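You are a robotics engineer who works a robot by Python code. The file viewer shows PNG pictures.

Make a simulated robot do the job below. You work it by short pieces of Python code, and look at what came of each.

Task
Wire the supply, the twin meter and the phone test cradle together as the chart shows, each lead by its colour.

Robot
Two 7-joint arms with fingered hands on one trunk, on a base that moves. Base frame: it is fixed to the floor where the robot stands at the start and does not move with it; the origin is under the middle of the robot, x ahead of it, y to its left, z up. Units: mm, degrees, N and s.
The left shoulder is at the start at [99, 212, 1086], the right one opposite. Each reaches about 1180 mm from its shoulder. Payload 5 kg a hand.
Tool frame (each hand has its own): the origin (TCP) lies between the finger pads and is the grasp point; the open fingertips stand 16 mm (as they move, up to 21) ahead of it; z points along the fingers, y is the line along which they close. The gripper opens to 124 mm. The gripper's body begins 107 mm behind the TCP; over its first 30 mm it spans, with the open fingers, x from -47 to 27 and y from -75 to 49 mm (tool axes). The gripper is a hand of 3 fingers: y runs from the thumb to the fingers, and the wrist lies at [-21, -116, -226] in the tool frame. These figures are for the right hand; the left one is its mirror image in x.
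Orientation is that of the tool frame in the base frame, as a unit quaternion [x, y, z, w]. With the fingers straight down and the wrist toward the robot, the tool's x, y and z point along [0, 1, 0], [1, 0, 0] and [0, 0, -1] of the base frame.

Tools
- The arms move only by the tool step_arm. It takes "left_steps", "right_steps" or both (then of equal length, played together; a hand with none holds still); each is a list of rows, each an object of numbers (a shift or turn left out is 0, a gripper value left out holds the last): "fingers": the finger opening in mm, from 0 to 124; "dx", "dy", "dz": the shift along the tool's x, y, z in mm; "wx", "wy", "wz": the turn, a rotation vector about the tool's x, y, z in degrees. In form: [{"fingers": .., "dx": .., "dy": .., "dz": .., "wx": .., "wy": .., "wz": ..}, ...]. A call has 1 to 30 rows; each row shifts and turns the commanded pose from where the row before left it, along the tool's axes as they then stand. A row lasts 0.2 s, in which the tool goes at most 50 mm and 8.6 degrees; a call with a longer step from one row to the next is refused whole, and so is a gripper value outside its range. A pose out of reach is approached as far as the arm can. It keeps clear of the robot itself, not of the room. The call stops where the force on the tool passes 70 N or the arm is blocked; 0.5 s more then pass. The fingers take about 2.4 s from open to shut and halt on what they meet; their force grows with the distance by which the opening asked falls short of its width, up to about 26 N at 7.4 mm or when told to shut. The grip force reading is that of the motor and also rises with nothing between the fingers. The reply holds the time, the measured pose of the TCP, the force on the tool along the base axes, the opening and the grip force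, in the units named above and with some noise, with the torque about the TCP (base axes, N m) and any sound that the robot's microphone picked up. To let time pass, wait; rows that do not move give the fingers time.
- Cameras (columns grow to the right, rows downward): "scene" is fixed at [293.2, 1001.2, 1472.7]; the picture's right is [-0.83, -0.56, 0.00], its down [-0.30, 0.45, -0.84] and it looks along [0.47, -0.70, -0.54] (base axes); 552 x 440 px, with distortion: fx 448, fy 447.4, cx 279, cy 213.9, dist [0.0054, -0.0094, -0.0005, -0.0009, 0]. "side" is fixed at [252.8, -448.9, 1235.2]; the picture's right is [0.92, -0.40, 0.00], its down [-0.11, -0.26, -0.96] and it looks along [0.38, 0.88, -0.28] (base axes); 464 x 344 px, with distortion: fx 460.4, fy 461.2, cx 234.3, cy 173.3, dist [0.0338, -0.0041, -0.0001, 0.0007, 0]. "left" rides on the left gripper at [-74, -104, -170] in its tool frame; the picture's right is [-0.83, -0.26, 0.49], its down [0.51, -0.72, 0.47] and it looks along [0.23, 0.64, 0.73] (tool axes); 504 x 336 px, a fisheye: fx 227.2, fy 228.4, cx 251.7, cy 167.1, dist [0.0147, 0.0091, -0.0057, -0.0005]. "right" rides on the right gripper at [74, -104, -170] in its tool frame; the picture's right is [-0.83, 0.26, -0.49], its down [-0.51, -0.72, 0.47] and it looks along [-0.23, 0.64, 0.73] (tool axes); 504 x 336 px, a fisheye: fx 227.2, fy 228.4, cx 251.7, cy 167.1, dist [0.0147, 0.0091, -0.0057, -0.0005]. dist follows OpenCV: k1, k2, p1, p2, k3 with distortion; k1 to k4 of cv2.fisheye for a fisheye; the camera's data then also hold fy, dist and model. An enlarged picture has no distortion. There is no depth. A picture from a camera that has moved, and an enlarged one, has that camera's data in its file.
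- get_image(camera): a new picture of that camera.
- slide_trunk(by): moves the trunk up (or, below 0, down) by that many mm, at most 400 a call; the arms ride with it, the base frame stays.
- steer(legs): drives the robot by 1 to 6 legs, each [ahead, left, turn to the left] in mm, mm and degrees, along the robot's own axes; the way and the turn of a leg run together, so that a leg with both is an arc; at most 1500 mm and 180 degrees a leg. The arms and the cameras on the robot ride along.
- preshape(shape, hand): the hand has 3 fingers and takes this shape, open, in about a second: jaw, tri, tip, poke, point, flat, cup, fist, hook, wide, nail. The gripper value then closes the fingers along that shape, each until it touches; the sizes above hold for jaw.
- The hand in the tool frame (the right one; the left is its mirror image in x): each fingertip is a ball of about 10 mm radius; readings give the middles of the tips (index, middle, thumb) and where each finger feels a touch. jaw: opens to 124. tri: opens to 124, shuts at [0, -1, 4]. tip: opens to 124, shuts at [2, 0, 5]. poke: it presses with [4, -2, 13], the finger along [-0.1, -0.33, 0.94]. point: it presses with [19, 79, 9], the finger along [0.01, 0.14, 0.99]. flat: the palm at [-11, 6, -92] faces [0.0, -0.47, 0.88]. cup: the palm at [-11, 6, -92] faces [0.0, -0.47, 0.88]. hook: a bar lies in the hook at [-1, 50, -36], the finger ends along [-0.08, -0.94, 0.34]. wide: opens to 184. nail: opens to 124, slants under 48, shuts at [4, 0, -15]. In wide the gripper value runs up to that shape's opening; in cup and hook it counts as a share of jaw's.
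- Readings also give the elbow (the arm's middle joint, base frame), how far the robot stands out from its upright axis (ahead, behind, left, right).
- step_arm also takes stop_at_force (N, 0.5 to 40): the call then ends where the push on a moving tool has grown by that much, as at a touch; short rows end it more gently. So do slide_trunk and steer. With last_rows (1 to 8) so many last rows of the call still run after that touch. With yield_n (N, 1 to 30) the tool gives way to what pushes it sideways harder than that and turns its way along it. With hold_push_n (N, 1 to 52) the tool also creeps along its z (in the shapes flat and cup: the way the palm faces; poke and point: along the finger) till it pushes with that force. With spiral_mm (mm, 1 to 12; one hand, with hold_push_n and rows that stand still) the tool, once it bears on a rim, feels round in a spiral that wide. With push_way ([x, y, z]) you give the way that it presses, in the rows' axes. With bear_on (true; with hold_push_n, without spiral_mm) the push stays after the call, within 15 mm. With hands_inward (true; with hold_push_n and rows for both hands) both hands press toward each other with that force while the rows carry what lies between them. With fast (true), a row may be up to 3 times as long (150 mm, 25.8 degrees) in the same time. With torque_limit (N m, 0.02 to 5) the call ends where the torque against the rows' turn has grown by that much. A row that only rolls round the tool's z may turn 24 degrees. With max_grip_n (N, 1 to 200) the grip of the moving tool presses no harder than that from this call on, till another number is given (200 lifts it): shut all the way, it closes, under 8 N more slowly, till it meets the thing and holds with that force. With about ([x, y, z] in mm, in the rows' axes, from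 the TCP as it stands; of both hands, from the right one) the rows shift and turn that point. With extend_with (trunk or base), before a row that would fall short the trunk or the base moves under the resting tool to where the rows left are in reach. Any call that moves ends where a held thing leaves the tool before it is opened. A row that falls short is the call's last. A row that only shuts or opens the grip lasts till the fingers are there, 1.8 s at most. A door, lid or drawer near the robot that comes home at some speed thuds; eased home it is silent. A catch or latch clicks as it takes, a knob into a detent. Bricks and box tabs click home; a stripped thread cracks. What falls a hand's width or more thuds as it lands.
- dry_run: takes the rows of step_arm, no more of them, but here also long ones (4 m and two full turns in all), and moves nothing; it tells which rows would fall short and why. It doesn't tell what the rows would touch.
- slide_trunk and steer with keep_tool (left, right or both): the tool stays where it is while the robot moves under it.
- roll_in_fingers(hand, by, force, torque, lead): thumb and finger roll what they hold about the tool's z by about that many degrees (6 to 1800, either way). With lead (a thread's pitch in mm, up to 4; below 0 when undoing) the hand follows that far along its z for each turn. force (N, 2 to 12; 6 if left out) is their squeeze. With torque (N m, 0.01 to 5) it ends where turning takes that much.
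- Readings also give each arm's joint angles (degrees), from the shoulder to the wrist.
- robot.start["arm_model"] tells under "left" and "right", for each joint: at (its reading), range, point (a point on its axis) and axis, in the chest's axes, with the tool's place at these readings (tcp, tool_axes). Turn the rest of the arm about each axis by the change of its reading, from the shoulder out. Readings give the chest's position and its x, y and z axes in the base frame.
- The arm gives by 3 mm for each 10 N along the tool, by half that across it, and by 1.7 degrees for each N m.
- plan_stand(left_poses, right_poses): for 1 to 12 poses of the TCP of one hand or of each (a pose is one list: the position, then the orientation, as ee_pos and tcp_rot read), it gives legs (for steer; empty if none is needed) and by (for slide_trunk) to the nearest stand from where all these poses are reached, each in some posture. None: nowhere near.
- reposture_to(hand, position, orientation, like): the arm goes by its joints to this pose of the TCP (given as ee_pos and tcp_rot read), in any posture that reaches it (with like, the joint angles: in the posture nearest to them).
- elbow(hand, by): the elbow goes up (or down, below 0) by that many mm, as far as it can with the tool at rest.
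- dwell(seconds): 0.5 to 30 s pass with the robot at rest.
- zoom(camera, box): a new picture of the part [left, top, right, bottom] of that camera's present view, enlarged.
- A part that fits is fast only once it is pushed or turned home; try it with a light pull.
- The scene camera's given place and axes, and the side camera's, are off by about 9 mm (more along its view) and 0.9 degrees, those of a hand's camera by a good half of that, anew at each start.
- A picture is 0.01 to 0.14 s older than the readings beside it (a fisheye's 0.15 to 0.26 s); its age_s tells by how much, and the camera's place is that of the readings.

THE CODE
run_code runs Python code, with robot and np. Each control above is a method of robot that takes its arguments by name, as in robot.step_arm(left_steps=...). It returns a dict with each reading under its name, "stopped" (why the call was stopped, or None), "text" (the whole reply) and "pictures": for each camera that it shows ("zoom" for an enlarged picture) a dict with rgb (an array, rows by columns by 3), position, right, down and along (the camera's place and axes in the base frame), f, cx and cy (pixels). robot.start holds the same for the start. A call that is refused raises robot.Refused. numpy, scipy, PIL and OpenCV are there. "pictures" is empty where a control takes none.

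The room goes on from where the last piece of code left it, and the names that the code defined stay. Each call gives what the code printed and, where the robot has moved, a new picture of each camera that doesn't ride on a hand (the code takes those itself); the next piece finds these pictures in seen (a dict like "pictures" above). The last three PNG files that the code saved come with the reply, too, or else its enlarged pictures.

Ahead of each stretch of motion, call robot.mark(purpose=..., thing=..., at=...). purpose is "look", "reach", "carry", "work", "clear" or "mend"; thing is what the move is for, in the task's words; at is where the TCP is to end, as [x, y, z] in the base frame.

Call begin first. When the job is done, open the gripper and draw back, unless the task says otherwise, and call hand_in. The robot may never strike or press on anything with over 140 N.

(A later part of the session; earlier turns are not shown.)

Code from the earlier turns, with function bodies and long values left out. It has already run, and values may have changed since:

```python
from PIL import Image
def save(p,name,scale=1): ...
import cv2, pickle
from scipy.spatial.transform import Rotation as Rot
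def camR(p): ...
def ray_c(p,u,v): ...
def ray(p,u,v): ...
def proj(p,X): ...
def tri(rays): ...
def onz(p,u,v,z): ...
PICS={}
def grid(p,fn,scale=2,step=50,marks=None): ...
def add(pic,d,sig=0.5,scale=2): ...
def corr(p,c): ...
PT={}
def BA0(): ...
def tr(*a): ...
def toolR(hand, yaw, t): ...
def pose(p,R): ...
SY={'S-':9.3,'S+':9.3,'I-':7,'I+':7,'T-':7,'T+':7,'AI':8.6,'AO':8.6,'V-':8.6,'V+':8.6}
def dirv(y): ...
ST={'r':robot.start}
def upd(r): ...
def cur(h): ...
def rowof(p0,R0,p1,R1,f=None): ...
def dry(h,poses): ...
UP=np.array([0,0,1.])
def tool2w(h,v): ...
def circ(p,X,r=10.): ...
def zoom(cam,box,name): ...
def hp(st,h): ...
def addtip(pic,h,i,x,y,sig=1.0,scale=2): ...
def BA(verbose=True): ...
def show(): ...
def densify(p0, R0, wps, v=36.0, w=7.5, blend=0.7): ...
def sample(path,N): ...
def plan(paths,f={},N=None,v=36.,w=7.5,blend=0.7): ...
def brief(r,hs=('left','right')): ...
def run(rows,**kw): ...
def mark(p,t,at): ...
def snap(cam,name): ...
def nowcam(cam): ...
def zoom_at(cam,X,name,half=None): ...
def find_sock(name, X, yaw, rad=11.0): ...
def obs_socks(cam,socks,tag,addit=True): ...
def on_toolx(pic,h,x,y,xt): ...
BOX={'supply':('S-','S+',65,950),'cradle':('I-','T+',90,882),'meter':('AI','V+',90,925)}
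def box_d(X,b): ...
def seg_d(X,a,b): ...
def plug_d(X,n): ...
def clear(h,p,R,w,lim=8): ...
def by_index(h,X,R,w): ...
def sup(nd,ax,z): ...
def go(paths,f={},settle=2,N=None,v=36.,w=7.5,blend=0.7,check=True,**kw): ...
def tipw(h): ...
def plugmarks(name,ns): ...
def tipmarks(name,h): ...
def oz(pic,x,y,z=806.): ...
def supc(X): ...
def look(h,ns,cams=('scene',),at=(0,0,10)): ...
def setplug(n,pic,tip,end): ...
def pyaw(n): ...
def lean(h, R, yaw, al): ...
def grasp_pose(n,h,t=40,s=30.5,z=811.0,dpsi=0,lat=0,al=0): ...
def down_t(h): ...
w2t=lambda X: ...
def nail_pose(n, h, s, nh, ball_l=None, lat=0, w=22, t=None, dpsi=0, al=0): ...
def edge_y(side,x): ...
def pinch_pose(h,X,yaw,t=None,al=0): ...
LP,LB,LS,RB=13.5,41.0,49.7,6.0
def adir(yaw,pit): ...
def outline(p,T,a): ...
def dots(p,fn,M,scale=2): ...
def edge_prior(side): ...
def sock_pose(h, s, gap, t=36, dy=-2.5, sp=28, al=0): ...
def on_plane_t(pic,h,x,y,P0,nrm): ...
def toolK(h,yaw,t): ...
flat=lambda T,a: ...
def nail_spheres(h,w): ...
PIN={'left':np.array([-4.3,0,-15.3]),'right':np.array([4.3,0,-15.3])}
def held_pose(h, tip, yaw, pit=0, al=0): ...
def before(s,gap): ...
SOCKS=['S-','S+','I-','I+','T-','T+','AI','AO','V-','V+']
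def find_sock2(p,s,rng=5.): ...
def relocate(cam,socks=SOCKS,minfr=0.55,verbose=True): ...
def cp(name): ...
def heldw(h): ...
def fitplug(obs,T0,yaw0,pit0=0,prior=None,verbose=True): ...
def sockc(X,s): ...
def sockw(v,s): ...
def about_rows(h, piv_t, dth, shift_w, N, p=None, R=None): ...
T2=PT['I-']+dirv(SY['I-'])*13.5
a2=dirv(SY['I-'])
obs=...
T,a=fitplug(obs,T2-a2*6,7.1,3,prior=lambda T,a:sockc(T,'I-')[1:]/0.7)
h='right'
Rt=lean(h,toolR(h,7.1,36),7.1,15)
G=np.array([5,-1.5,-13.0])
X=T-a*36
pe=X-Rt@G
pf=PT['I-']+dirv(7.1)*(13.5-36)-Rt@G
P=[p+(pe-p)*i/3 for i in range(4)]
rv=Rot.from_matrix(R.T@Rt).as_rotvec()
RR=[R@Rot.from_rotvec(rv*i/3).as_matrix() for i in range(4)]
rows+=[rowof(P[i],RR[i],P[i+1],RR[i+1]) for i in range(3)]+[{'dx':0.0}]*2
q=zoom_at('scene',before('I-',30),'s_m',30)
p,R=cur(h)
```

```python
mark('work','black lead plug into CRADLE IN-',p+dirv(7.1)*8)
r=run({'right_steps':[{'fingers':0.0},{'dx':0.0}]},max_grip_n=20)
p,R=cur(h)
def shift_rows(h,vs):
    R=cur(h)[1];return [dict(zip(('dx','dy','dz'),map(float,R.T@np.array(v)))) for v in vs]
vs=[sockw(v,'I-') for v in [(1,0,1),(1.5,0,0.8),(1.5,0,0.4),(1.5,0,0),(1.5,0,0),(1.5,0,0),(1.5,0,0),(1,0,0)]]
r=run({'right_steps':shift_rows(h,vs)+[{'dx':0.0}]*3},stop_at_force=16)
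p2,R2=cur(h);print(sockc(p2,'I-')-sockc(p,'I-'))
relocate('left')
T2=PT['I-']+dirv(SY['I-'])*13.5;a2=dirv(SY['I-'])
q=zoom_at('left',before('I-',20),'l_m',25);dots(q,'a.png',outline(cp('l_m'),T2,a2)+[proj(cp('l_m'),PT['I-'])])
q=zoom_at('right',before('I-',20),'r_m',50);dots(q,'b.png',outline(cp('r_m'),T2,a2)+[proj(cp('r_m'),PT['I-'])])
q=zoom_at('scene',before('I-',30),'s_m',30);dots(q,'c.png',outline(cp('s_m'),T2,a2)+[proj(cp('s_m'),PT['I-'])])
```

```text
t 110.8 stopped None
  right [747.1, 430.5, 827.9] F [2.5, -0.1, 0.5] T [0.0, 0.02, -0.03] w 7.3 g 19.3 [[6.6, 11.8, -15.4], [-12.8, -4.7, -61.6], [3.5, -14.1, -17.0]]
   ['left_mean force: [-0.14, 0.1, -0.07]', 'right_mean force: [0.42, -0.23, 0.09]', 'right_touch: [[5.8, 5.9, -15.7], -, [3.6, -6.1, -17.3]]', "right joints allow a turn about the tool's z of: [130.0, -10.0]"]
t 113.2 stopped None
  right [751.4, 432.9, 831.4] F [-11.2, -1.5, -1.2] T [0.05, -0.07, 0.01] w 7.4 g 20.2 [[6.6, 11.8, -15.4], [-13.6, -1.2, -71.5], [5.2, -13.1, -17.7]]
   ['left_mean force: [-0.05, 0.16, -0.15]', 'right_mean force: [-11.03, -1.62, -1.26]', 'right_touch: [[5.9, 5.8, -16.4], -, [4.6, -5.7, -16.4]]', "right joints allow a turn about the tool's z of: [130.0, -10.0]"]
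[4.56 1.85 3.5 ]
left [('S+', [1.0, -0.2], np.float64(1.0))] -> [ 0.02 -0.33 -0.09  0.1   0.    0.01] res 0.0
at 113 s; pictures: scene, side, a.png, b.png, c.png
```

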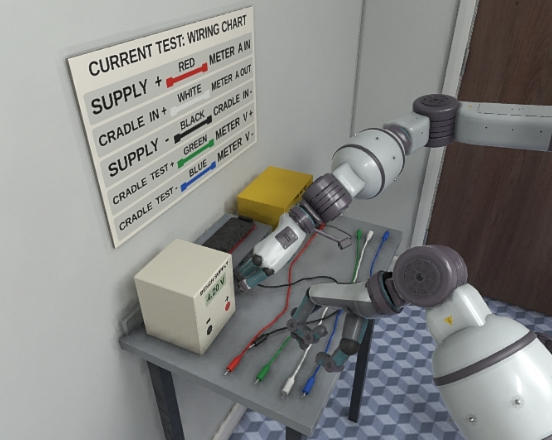

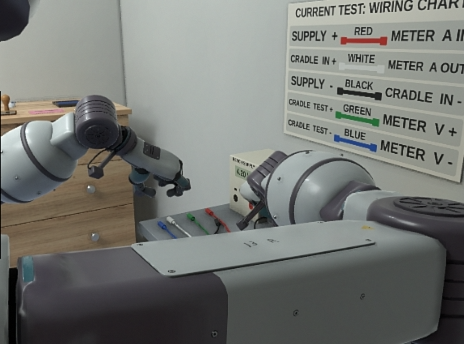

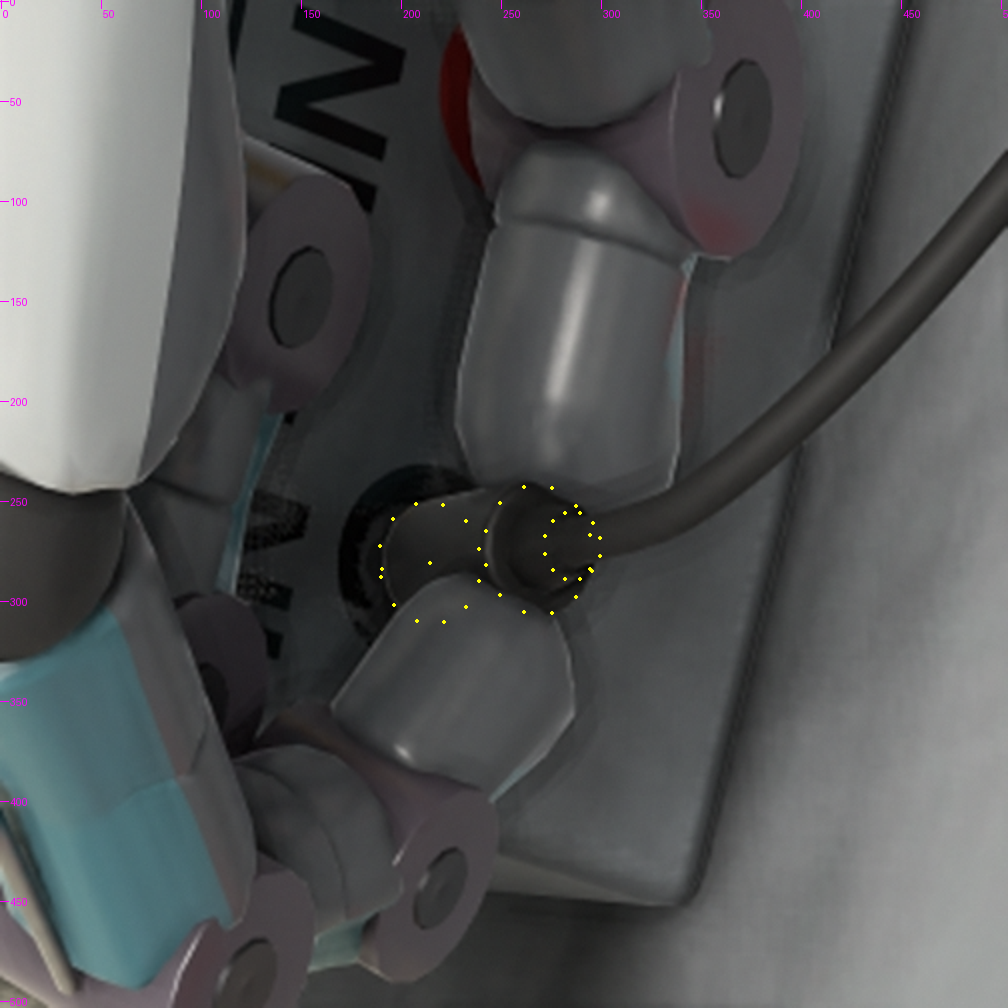

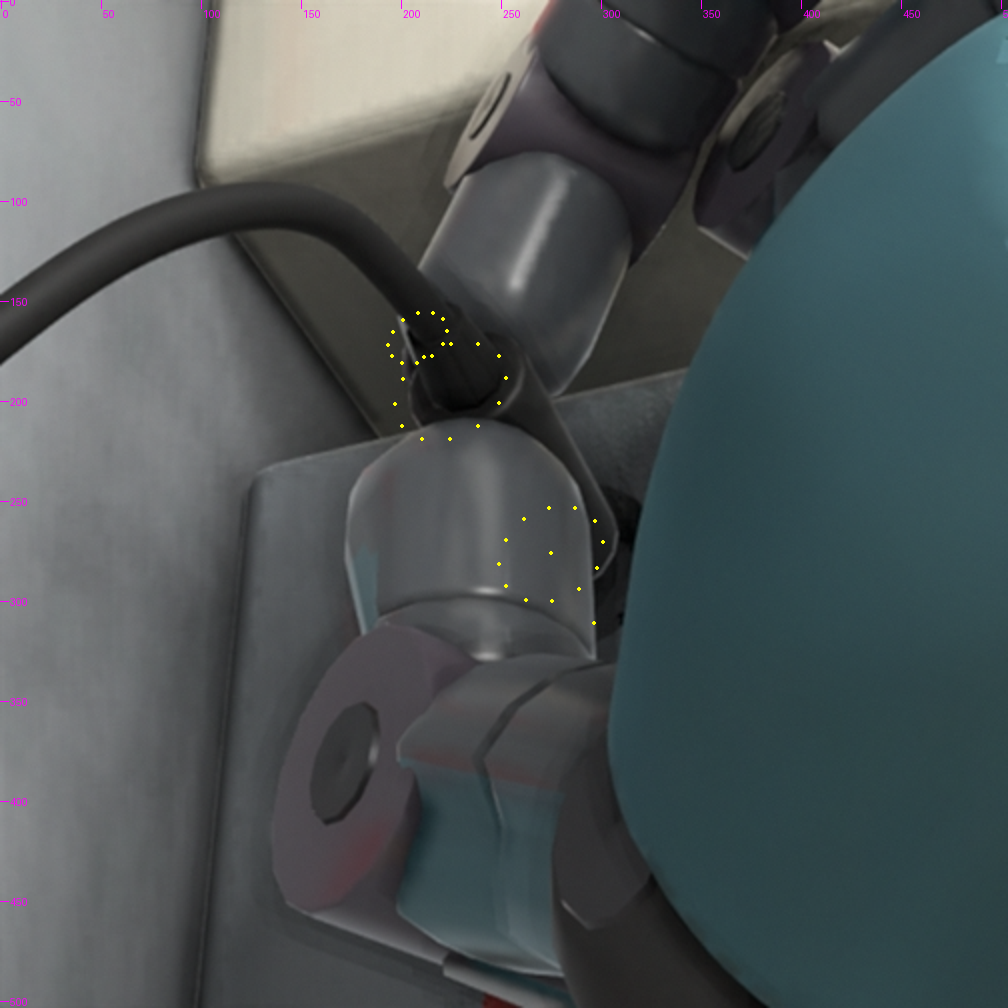

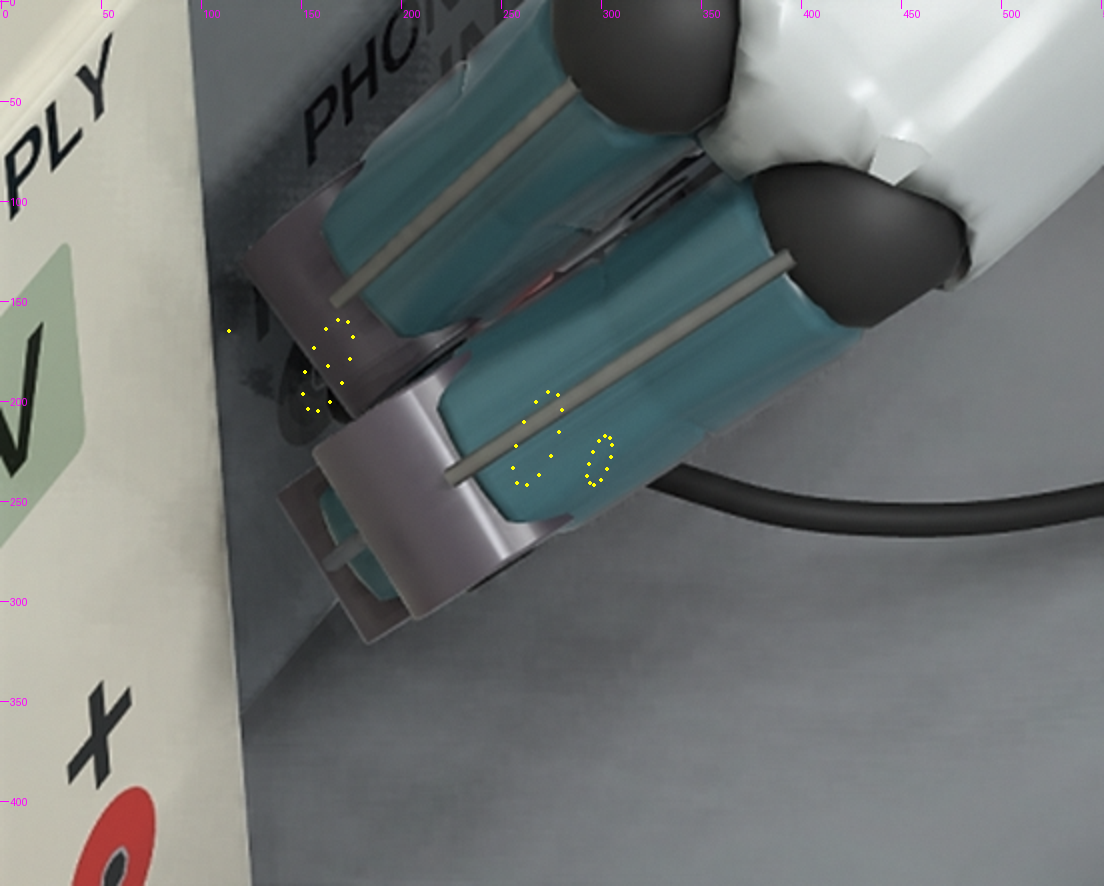

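```python
print([ (k,v['st']['t']) for k,v in PICS.items() if 'st' in v])
print(BOX)
q=zoom('scene',[195,205,275,269],'s_cr');grid(q,'c.png')
q=zoom_at('right',PT['T-'],'r_cr',70);grid(q,'b.png',marks=[proj(cp('r_cr'),PT[s]) for s in SOCKS])
q=zoom_at('left',PT['I-'],'l_cr',70);grid(q,'a.png',marks=[proj(cp('l_cr'),PT[s]) for s in SOCKS])
```

```text
[('d_sup', 0.0), ('d_cr', 0.0), ('d_me', 0.0), ('s_pl1', 0.0), ('s_pl2', 0.0), ('s_pr', 0.0), ('d_pl', 0.0), ('l_pl', 0.0), ('r_pr', 0.0), ('s_so', 0.0), ('l_so1', 0.0), ('l_so2', 0.0), ('r_so1', 0.0), ('r_so2', 0.0), ('l_pr', 0.0), ('d_h', 0.0), ('s_h', 0.0), ('s_h2', 0.0), ('l_h', 0.0), ('r_h', 0.0), ('d_h1', 1.8), ('s_h1', 1.8), ('l_f1', 4.3), ('r_f1', 4.3), ('l_v1S-', 4.3), ('l_v1S+', 4.3), ('l_v1I-', 4.3), ('l_v1I+', 4.3), ('r_v1T-', 4.3), ('r_v1T+', 4.3), ('r_v1AI', 4.3), ('r_v1AO', 4.3), ('r_v1V-', 4.3), ('r_v1V+', 4.3), ('l_v1p', 4.3), ('r_v1p', 4.3), ('s_v1h', 4.3), ('l_v1h', 4.3), ('r_v1h', 4.3), ('s_v1hr', 4.3), ('l_v2S-', 4.8), ('l_v2S+', 4.8), ('l_v2I-', 4.8), ('l_v2I+', 4.8), ('r_v2T-', 4.8), ('r_v2T+', 4.8), ('r_v2AI', 4.8), ('r_v2AO', 4.8), ('r_v2V-', 4.8), ('r_v2V+', 4.8), ('l_v2h', 4.8), ('r_v2h', 4.8), ('s_v2hr', 4.8), ('l_v2p', 4.8), ('r_v2p', 4.8), ('d_v2h', 4.8), ('l_t', 98.3), ('s_t', 98.3), ('d_t', 94.2), ('s_t2', 75.9), ('r_f', 71.8), ('r_t', 98.3), ('l_f', 71.8), ('r_A', 90.1), ('d_A', 90.1), ('s_A', 90.1), ('r_loc', 106.9), ('l_loc', 113.2), ('s_loc', 102.2), ('d_loc', 99.9), ('r_m', 113.2), ('d_m', 98.3), ('l_m', 113.2), ('s_m', 113.2)]
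{'supply': ('S-', 'S+', 65, 950), 'cradle': ('I-', 'T+', 90, 882), 'meter': ('AI', 'V+', 90, 925)}
at 113 s; pictures: c.png, b.png, a.png
```

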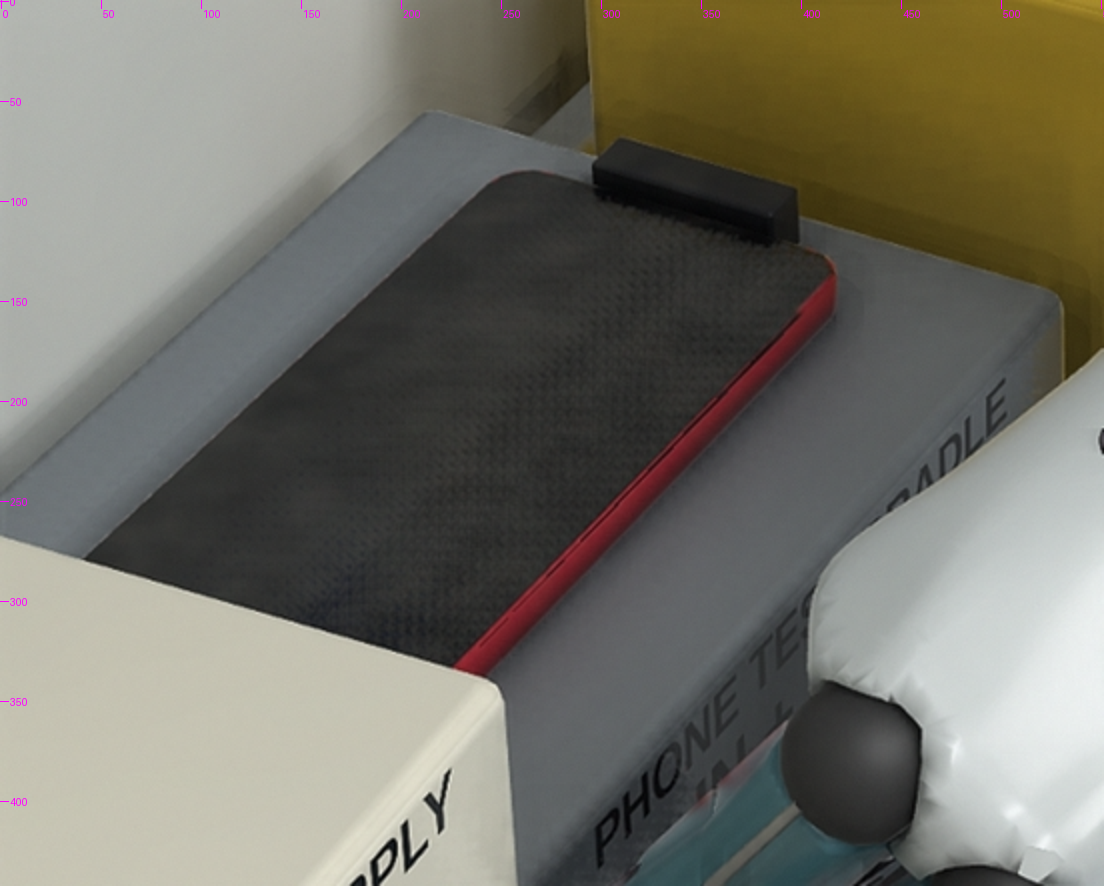

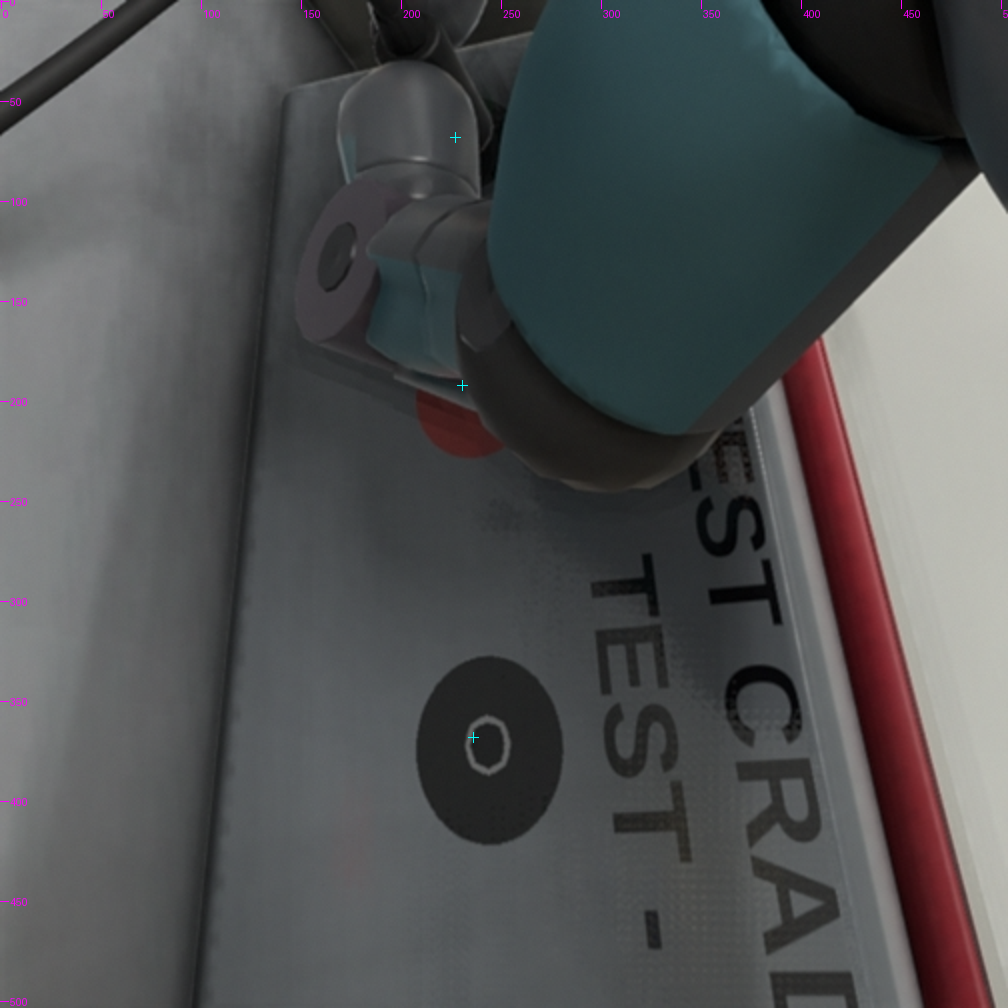

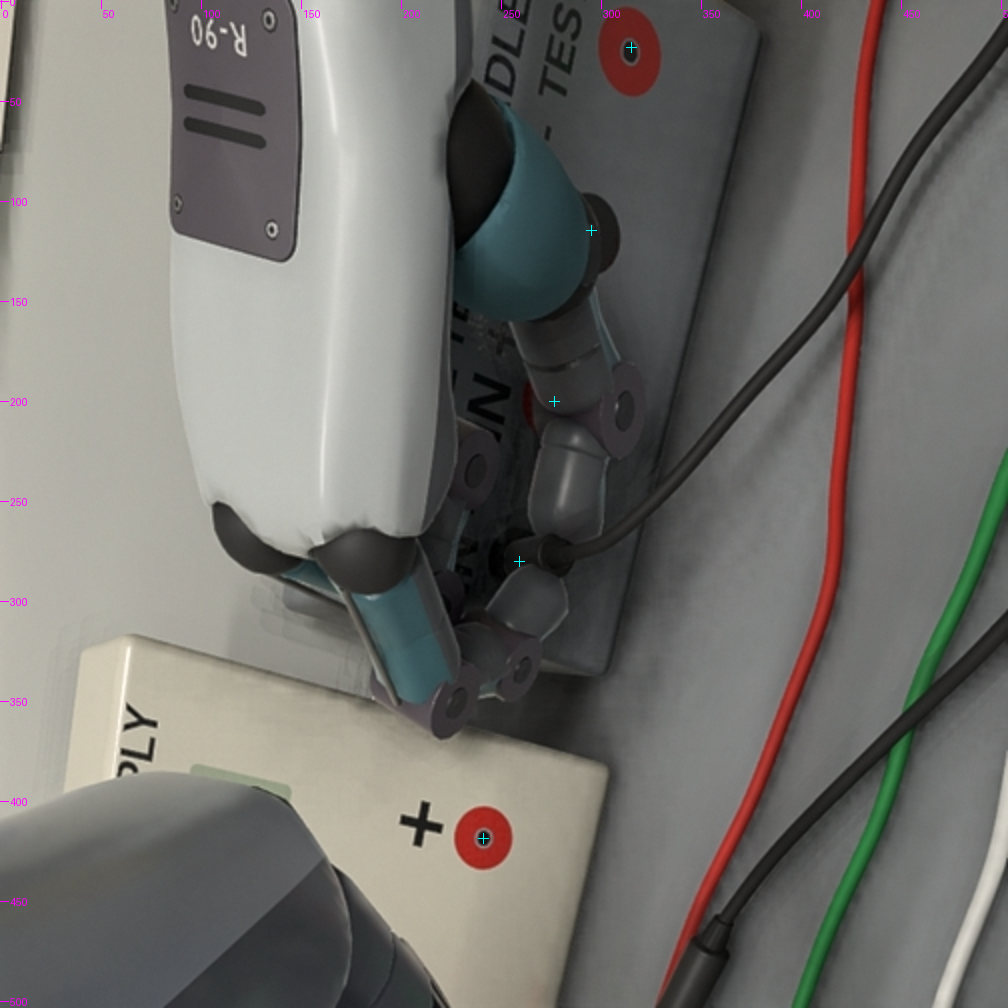

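```python
def warp_to(src,dst):
    H,W=dst['rgb'].shape[:2];U,V=np.meshgrid(np.arange(W),np.arange(H))
    D=np.stack([(U-dst['cx'])/dst['f'],(V-dst['cy'])/dst['f'],np.ones_like(U,float)],-1)@camR(dst)@camR(src).T
    return cv2.remap(np.asarray(src['rgb']),(src['f']*D[...,0]/D[...,2]+src['cx']).astype('f4'),(src['f']*D[...,1]/D[...,2]+src['cy']).astype('f4'),cv2.INTER_CUBIC)
A=PICS['s_cr'];B=warp_to(PICS['s_so'],A)
g=lambda x:cv2.cvtColor(np.asarray(x),cv2.COLOR_RGB2GRAY)
im=np.dstack([g(A['rgb']),g(B),g(B)]);Image.fromarray(np.clip(im*1.6,0,255).astype('u1')).resize((1104,880)).save('a.png')
def shift(A,B,box,m=12):
    x0,y0,x1,y1=box;t=g(B)[y0:y1,x0:x1];s=g(A)[y0-m:y1+m,x0-m:x1+m];r=cv2.matchTemplate(s,t,cv2.TM_CCOEFF_NORMED);i,j=np.unravel_index(r.argmax(),r.shape);return j-m,i-m,round(float(r.max()),2)
for b in [(295,365,345,425),(190,375,235,428),(455,180,510,225),(380,85,430,160)]: print(b,shift(A['rgb'],B,b))
print(1000/A['f'])
```

```text
(295, 365, 345, 425) (np.int64(-2), np.int64(0), 0.66)
(190, 375, 235, 428) (np.int64(0), np.int64(0), 0.97)
(455, 180, 510, 225) (np.int64(-12), np.int64(-12), 1.0)
(380, 85, 430, 160) (np.int64(-12), np.int64(-12), 1.0)
0.3234361860404942
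at 113 s; pictures: a.png
```

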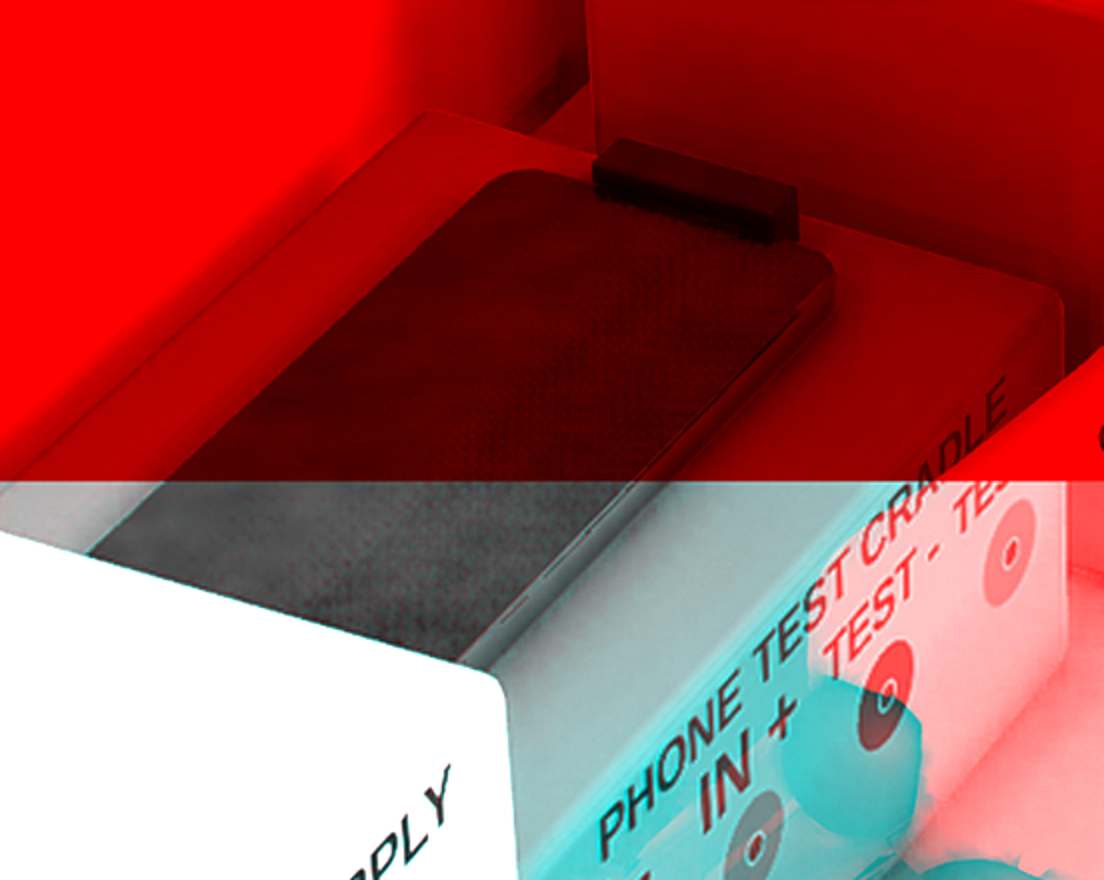

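```python
relocate('right',socks=['T-','T+','S+']);relocate('left',socks=['T+','S+','AI','S-'])
q=zoom_at('right',before('I-',15),'r_m',42);
def bright(p,fn,M=(),gam=0.55):
    q=dict(p);q['rgb']=(255*(np.asarray(p['rgb'])/255.)**gam).astype('u1');dots(q,fn,M)
bright(q,'b.png',outline(cp('r_m'),T2,a2)+[proj(cp('r_m'),PT['I-']+9.42*(np.cos(t)*UP+np.sin(t)*np.cross(UP,a2))) for t in np.linspace(0,6.28,30)])
q=zoom_at('left',before('I-',20),'l_m',25);bright(q,'a.png',outline(cp('l_m'),T2,a2)+[proj(cp('l_m'),PT['I-']+9.42*(np.cos(t)*UP+np.sin(t)*np.cross(UP,a2))) for t in np.linspace(0,6.28,30)])
q=zoom_at('side',before('I-',20),'d_m');bright(q,'c.png',outline(cp('d_m'),T2,a2))
```

```text
right [('T-', [-1.0, 1.9], np.float64(1.0)), ('S+', [-2.7, 1.9], np.float64(1.0))] -> [-1.24 -0.61 -0.04  0.14 -0.13  0.11] res 0.2
left [('S+', [1.0, -0.2], np.float64(1.0))] -> [ 0.02 -0.33 -0.09  0.1   0.    0.01] res 0.0
at 113 s; pictures: b.png, a.png, c.png
```

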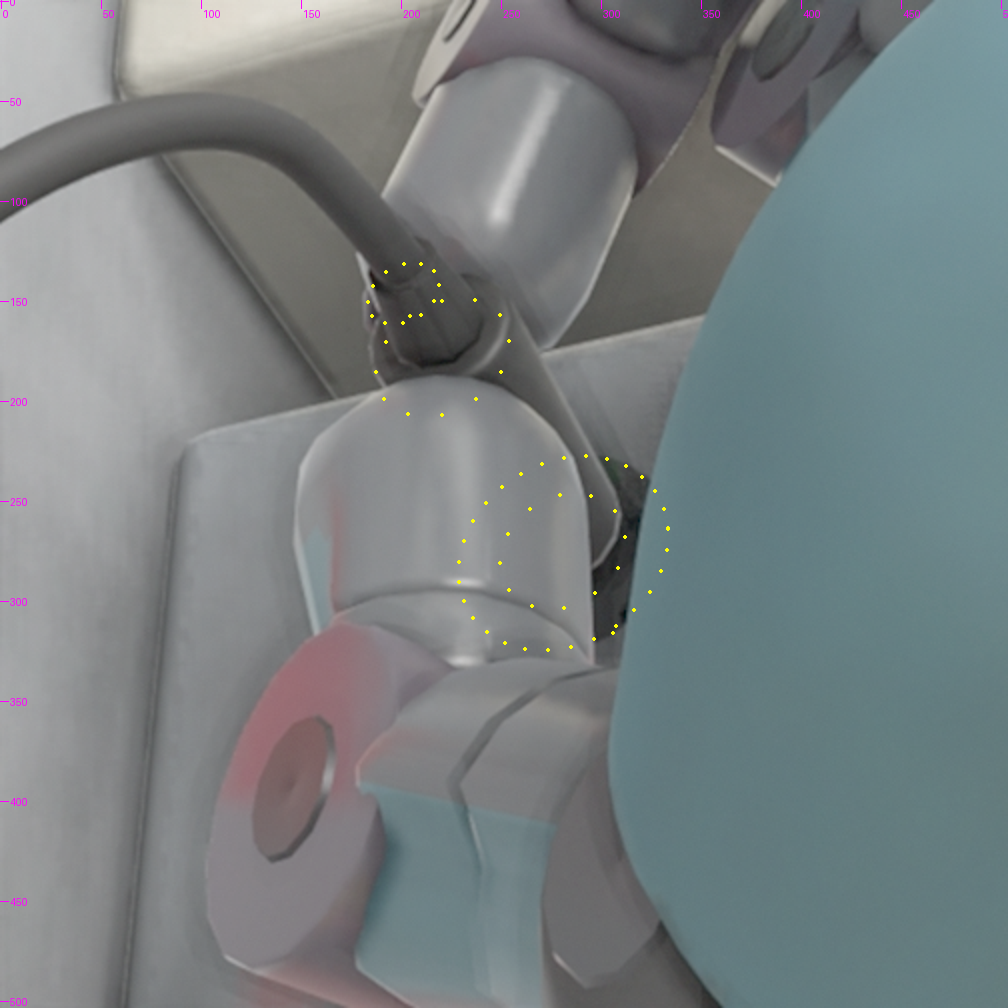

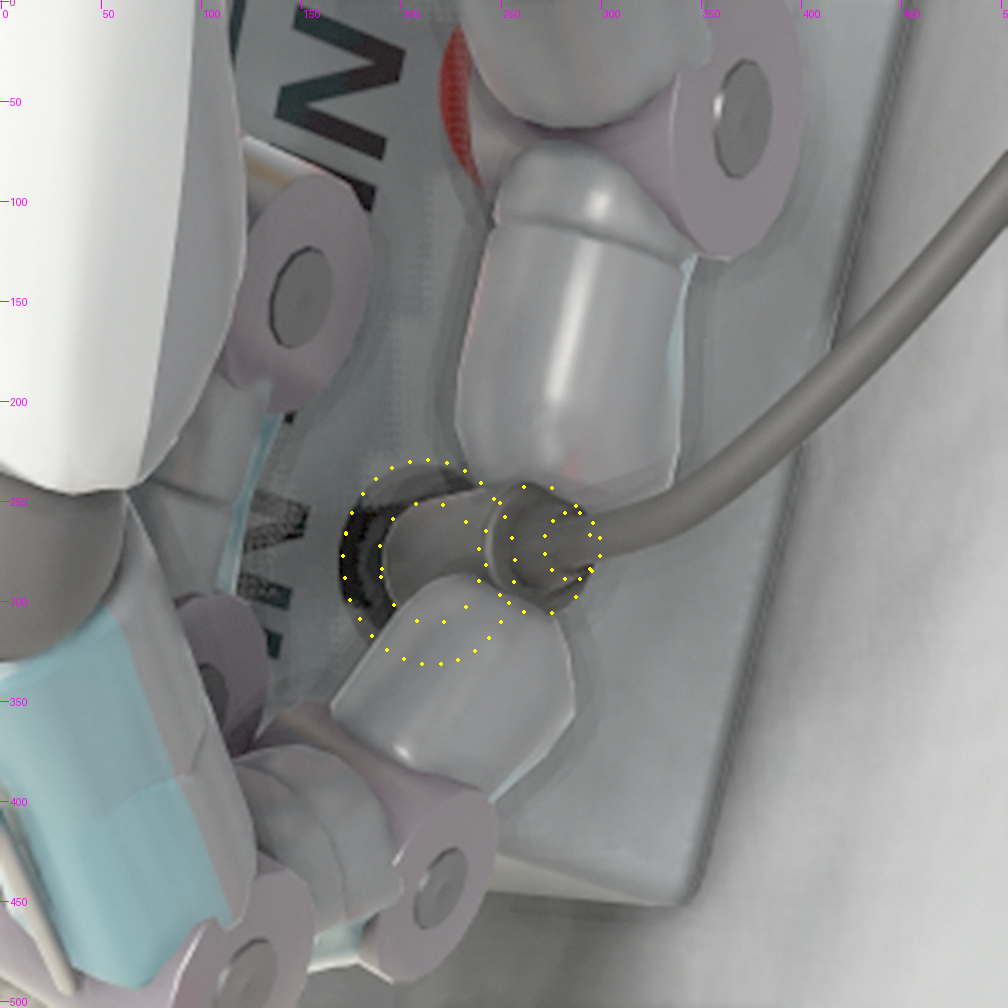

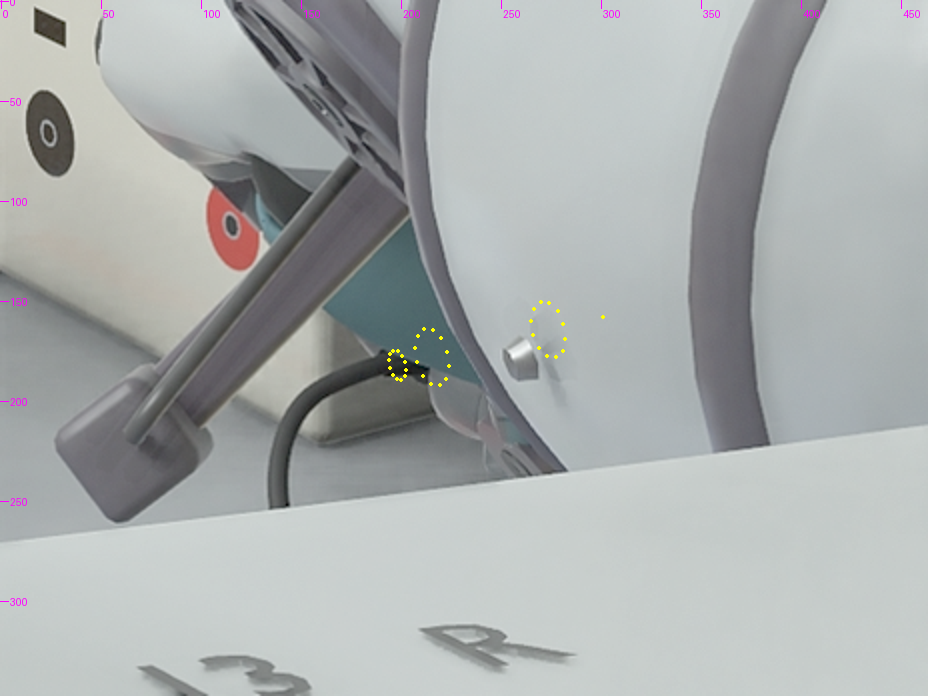

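```python
q=zoom('scene',[110,270,200,342],'s_rail');grid(q,'a.png')
q=zoom('scene',[200,180,280,244],'s_rail2');grid(q,'b.png')
p=robot.get_image(camera='right')['pictures']['right'];Image.fromarray(p['rgb']).resize((1008,672),Image.LANCZOS).save('c.png')
for px in [(430,112),(1060,292),(0,490)]: X=oz('s_cr',*px,882);print(X,sockc(X,'I-'))
```

```text
[907.36 295.89 882.  ] [ 126.22 -151.9    42.2 ]
[782.97 279.78 882.  ] [   0.79 -152.51   42.2 ]
[893.62 421.88 882.  ] [128.16 -25.18  42.2 ]
at 113 s; pictures: a.png, b.png, c.png
```

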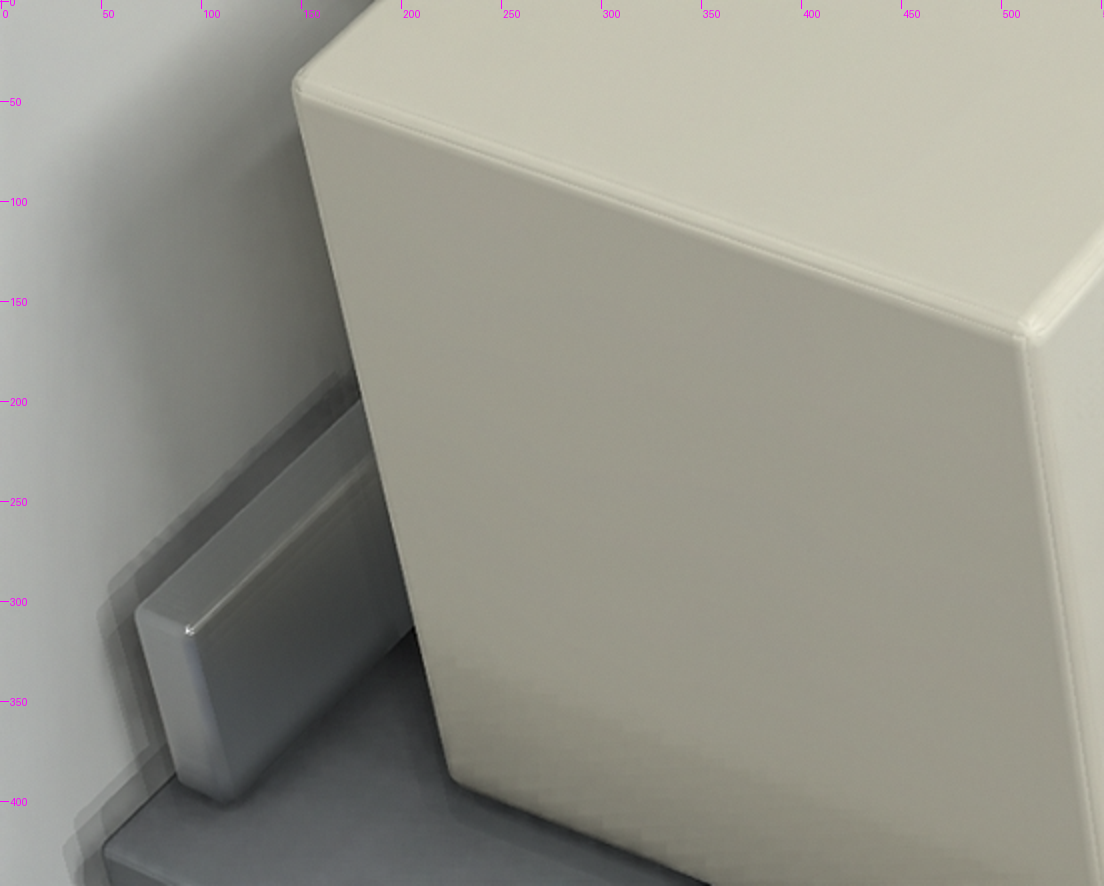

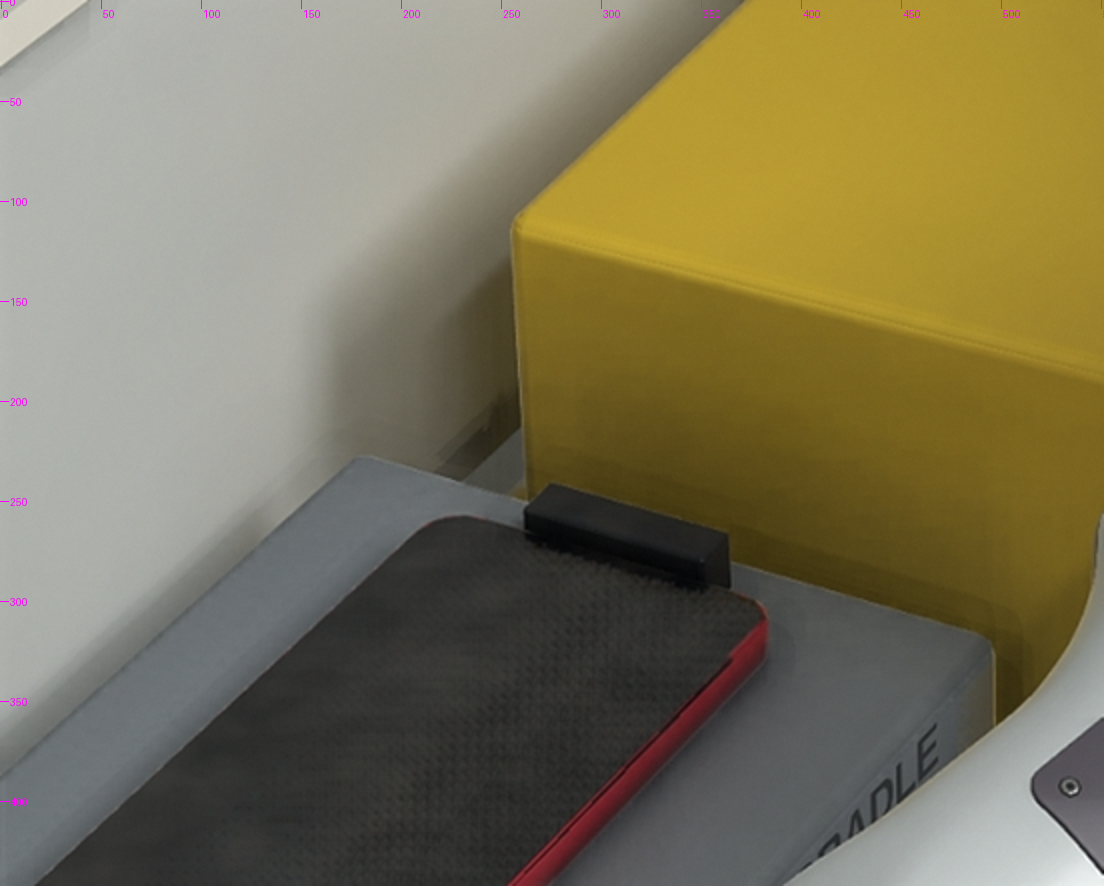

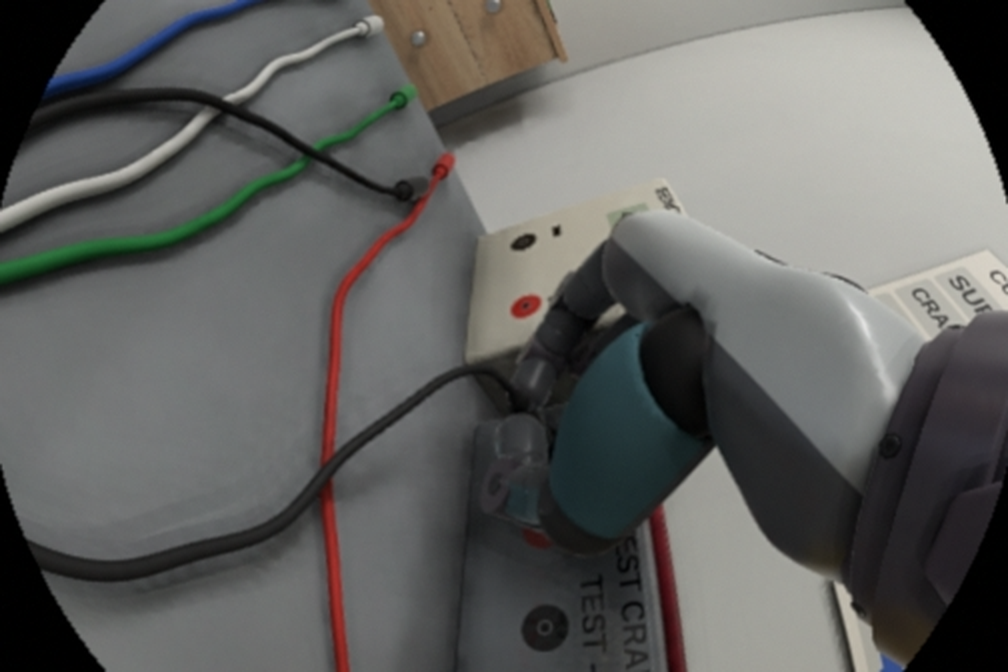

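```python
for nm,px in [('rail foot',(236,800)),('rail foot2',(410,630)),('supply back',(455,782))]:
    X=oz('s_rail',*px,800);print(nm,X,sockc(X,'I-'))
X=oz('s_rail2',515,222,925);print('meter back',X,sockc(X,'I-'))
X=oz('s_rail',186,634,840);print('rail top',X,sockc(X,'I-'))
X=oz('s_rail2',490,456,840);print('rail top back',X,sockc(X,'I-'))
```

```text
rail foot [869.58 647.49 800.  ] [132.19 201.67 -39.8 ]
rail foot2 [874.3  606.97 800.  ] [131.86 160.89 -39.8 ]
supply back [843.4  625.46 800.  ] [103.48 183.05 -39.8 ]
meter back [888.78 272.27 925.  ] [ 104.86 -173.04   85.2 ]
rail top [868.21 649.34 840.  ] [131.06 203.68   0.2 ]
rail top back [930.72 233.35 840.  ] [ 141.67 -216.85    0.2 ]
at 113 s; pictures: none, as the robot has not moved
```

```python
p,R=cur(h)
mark('work','black lead plug into CRADLE IN-',p+dirv(7.1)*4)
vs=[sockw(v,'I-') for v in [(1.5,0,-0.2)]*5]
r=run({'right_steps':shift_rows(h,vs)+[{'dx':0.0}]*3},stop_at_force=9)
p2,R2=cur(h);print(sockc(p2,'I-')-sockc(p,'I-'))
def boxshift():
    q=zoom('scene',[195,205,275,269],'s_cr2')
    print([shift(q['rgb'],PICS['s_cr']['rgb'],b,25) for b in [(295,365,345,425),(455,150,510,205),(380,85,430,160)]])
boxshift()
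relocate('right',socks=['T-','T+','S+']);relocate('left',socks=['T+','S+','AI','S-'])
ring=lambda c,s:[proj(c,PT[s]+9.42*(np.cos(t)*UP+np.sin(t)*np.cross(UP,dirv(SY[s])))) for t in np.linspace(0,6.28,30)]
q=zoom_at('right',before('I-',15),'r_m',42);bright(q,'b.png',outline(cp('r_m'),T2,a2)+ring(cp('r_m'),'I-'))
q=zoom_at('left',before('I-',20),'l_m',25);bright(q,'a.png',outline(cp('l_m'),T2,a2)+ring(cp('l_m'),'I-'))
q=zoom_at('side',before('I-',20),'d_m');bright(q,'c.png',outline(cp('d_m'),T2,a2))
```

```text
t 115.0 stopped None
  right [755.6, 434.7, 830.8] F [-15.7, -3.2, -1.0] T [0.01, -0.15, -0.05] w 8.2 g 20.0 [[6.6, 11.8, -15.4], [-13.6, -1.2, -71.5], [5.2, -13.1, -17.7]]
   ['left_mean force: [-0.41, -0.24, 0.28]', 'right_mean force: [-15.07, -2.93, -0.63]', 'right_touch: [[6.3, 6.1, -15.9], -, [4.9, -5.7, -16.0]]', "right joints allow a turn about the tool's z of: [130.0, -10.0]", 'heard: snap']
[ 4.39  1.27 -0.6 ]
[(np.int64(-1), np.int64(0), 0.85), (np.int64(0), np.int64(-9), 0.73), (np.int64(0), np.int64(0), 0.99)]
right [('T-', [-0.7, 0.2], np.float64(1.0)), ('S+', [-2.1, -0.1], np.float64(1.0))] -> [-0.16 -0.64 -0.55  0.15  0.03  0.06] res 0.2
left [('S+', [1.0, -0.2], np.float64(1.0))] -> [ 0.01 -0.33 -0.09  0.1   0.    0.01] res 0.0
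at 115 s; pictures: scene, side, b.png, a.png, c.png
```

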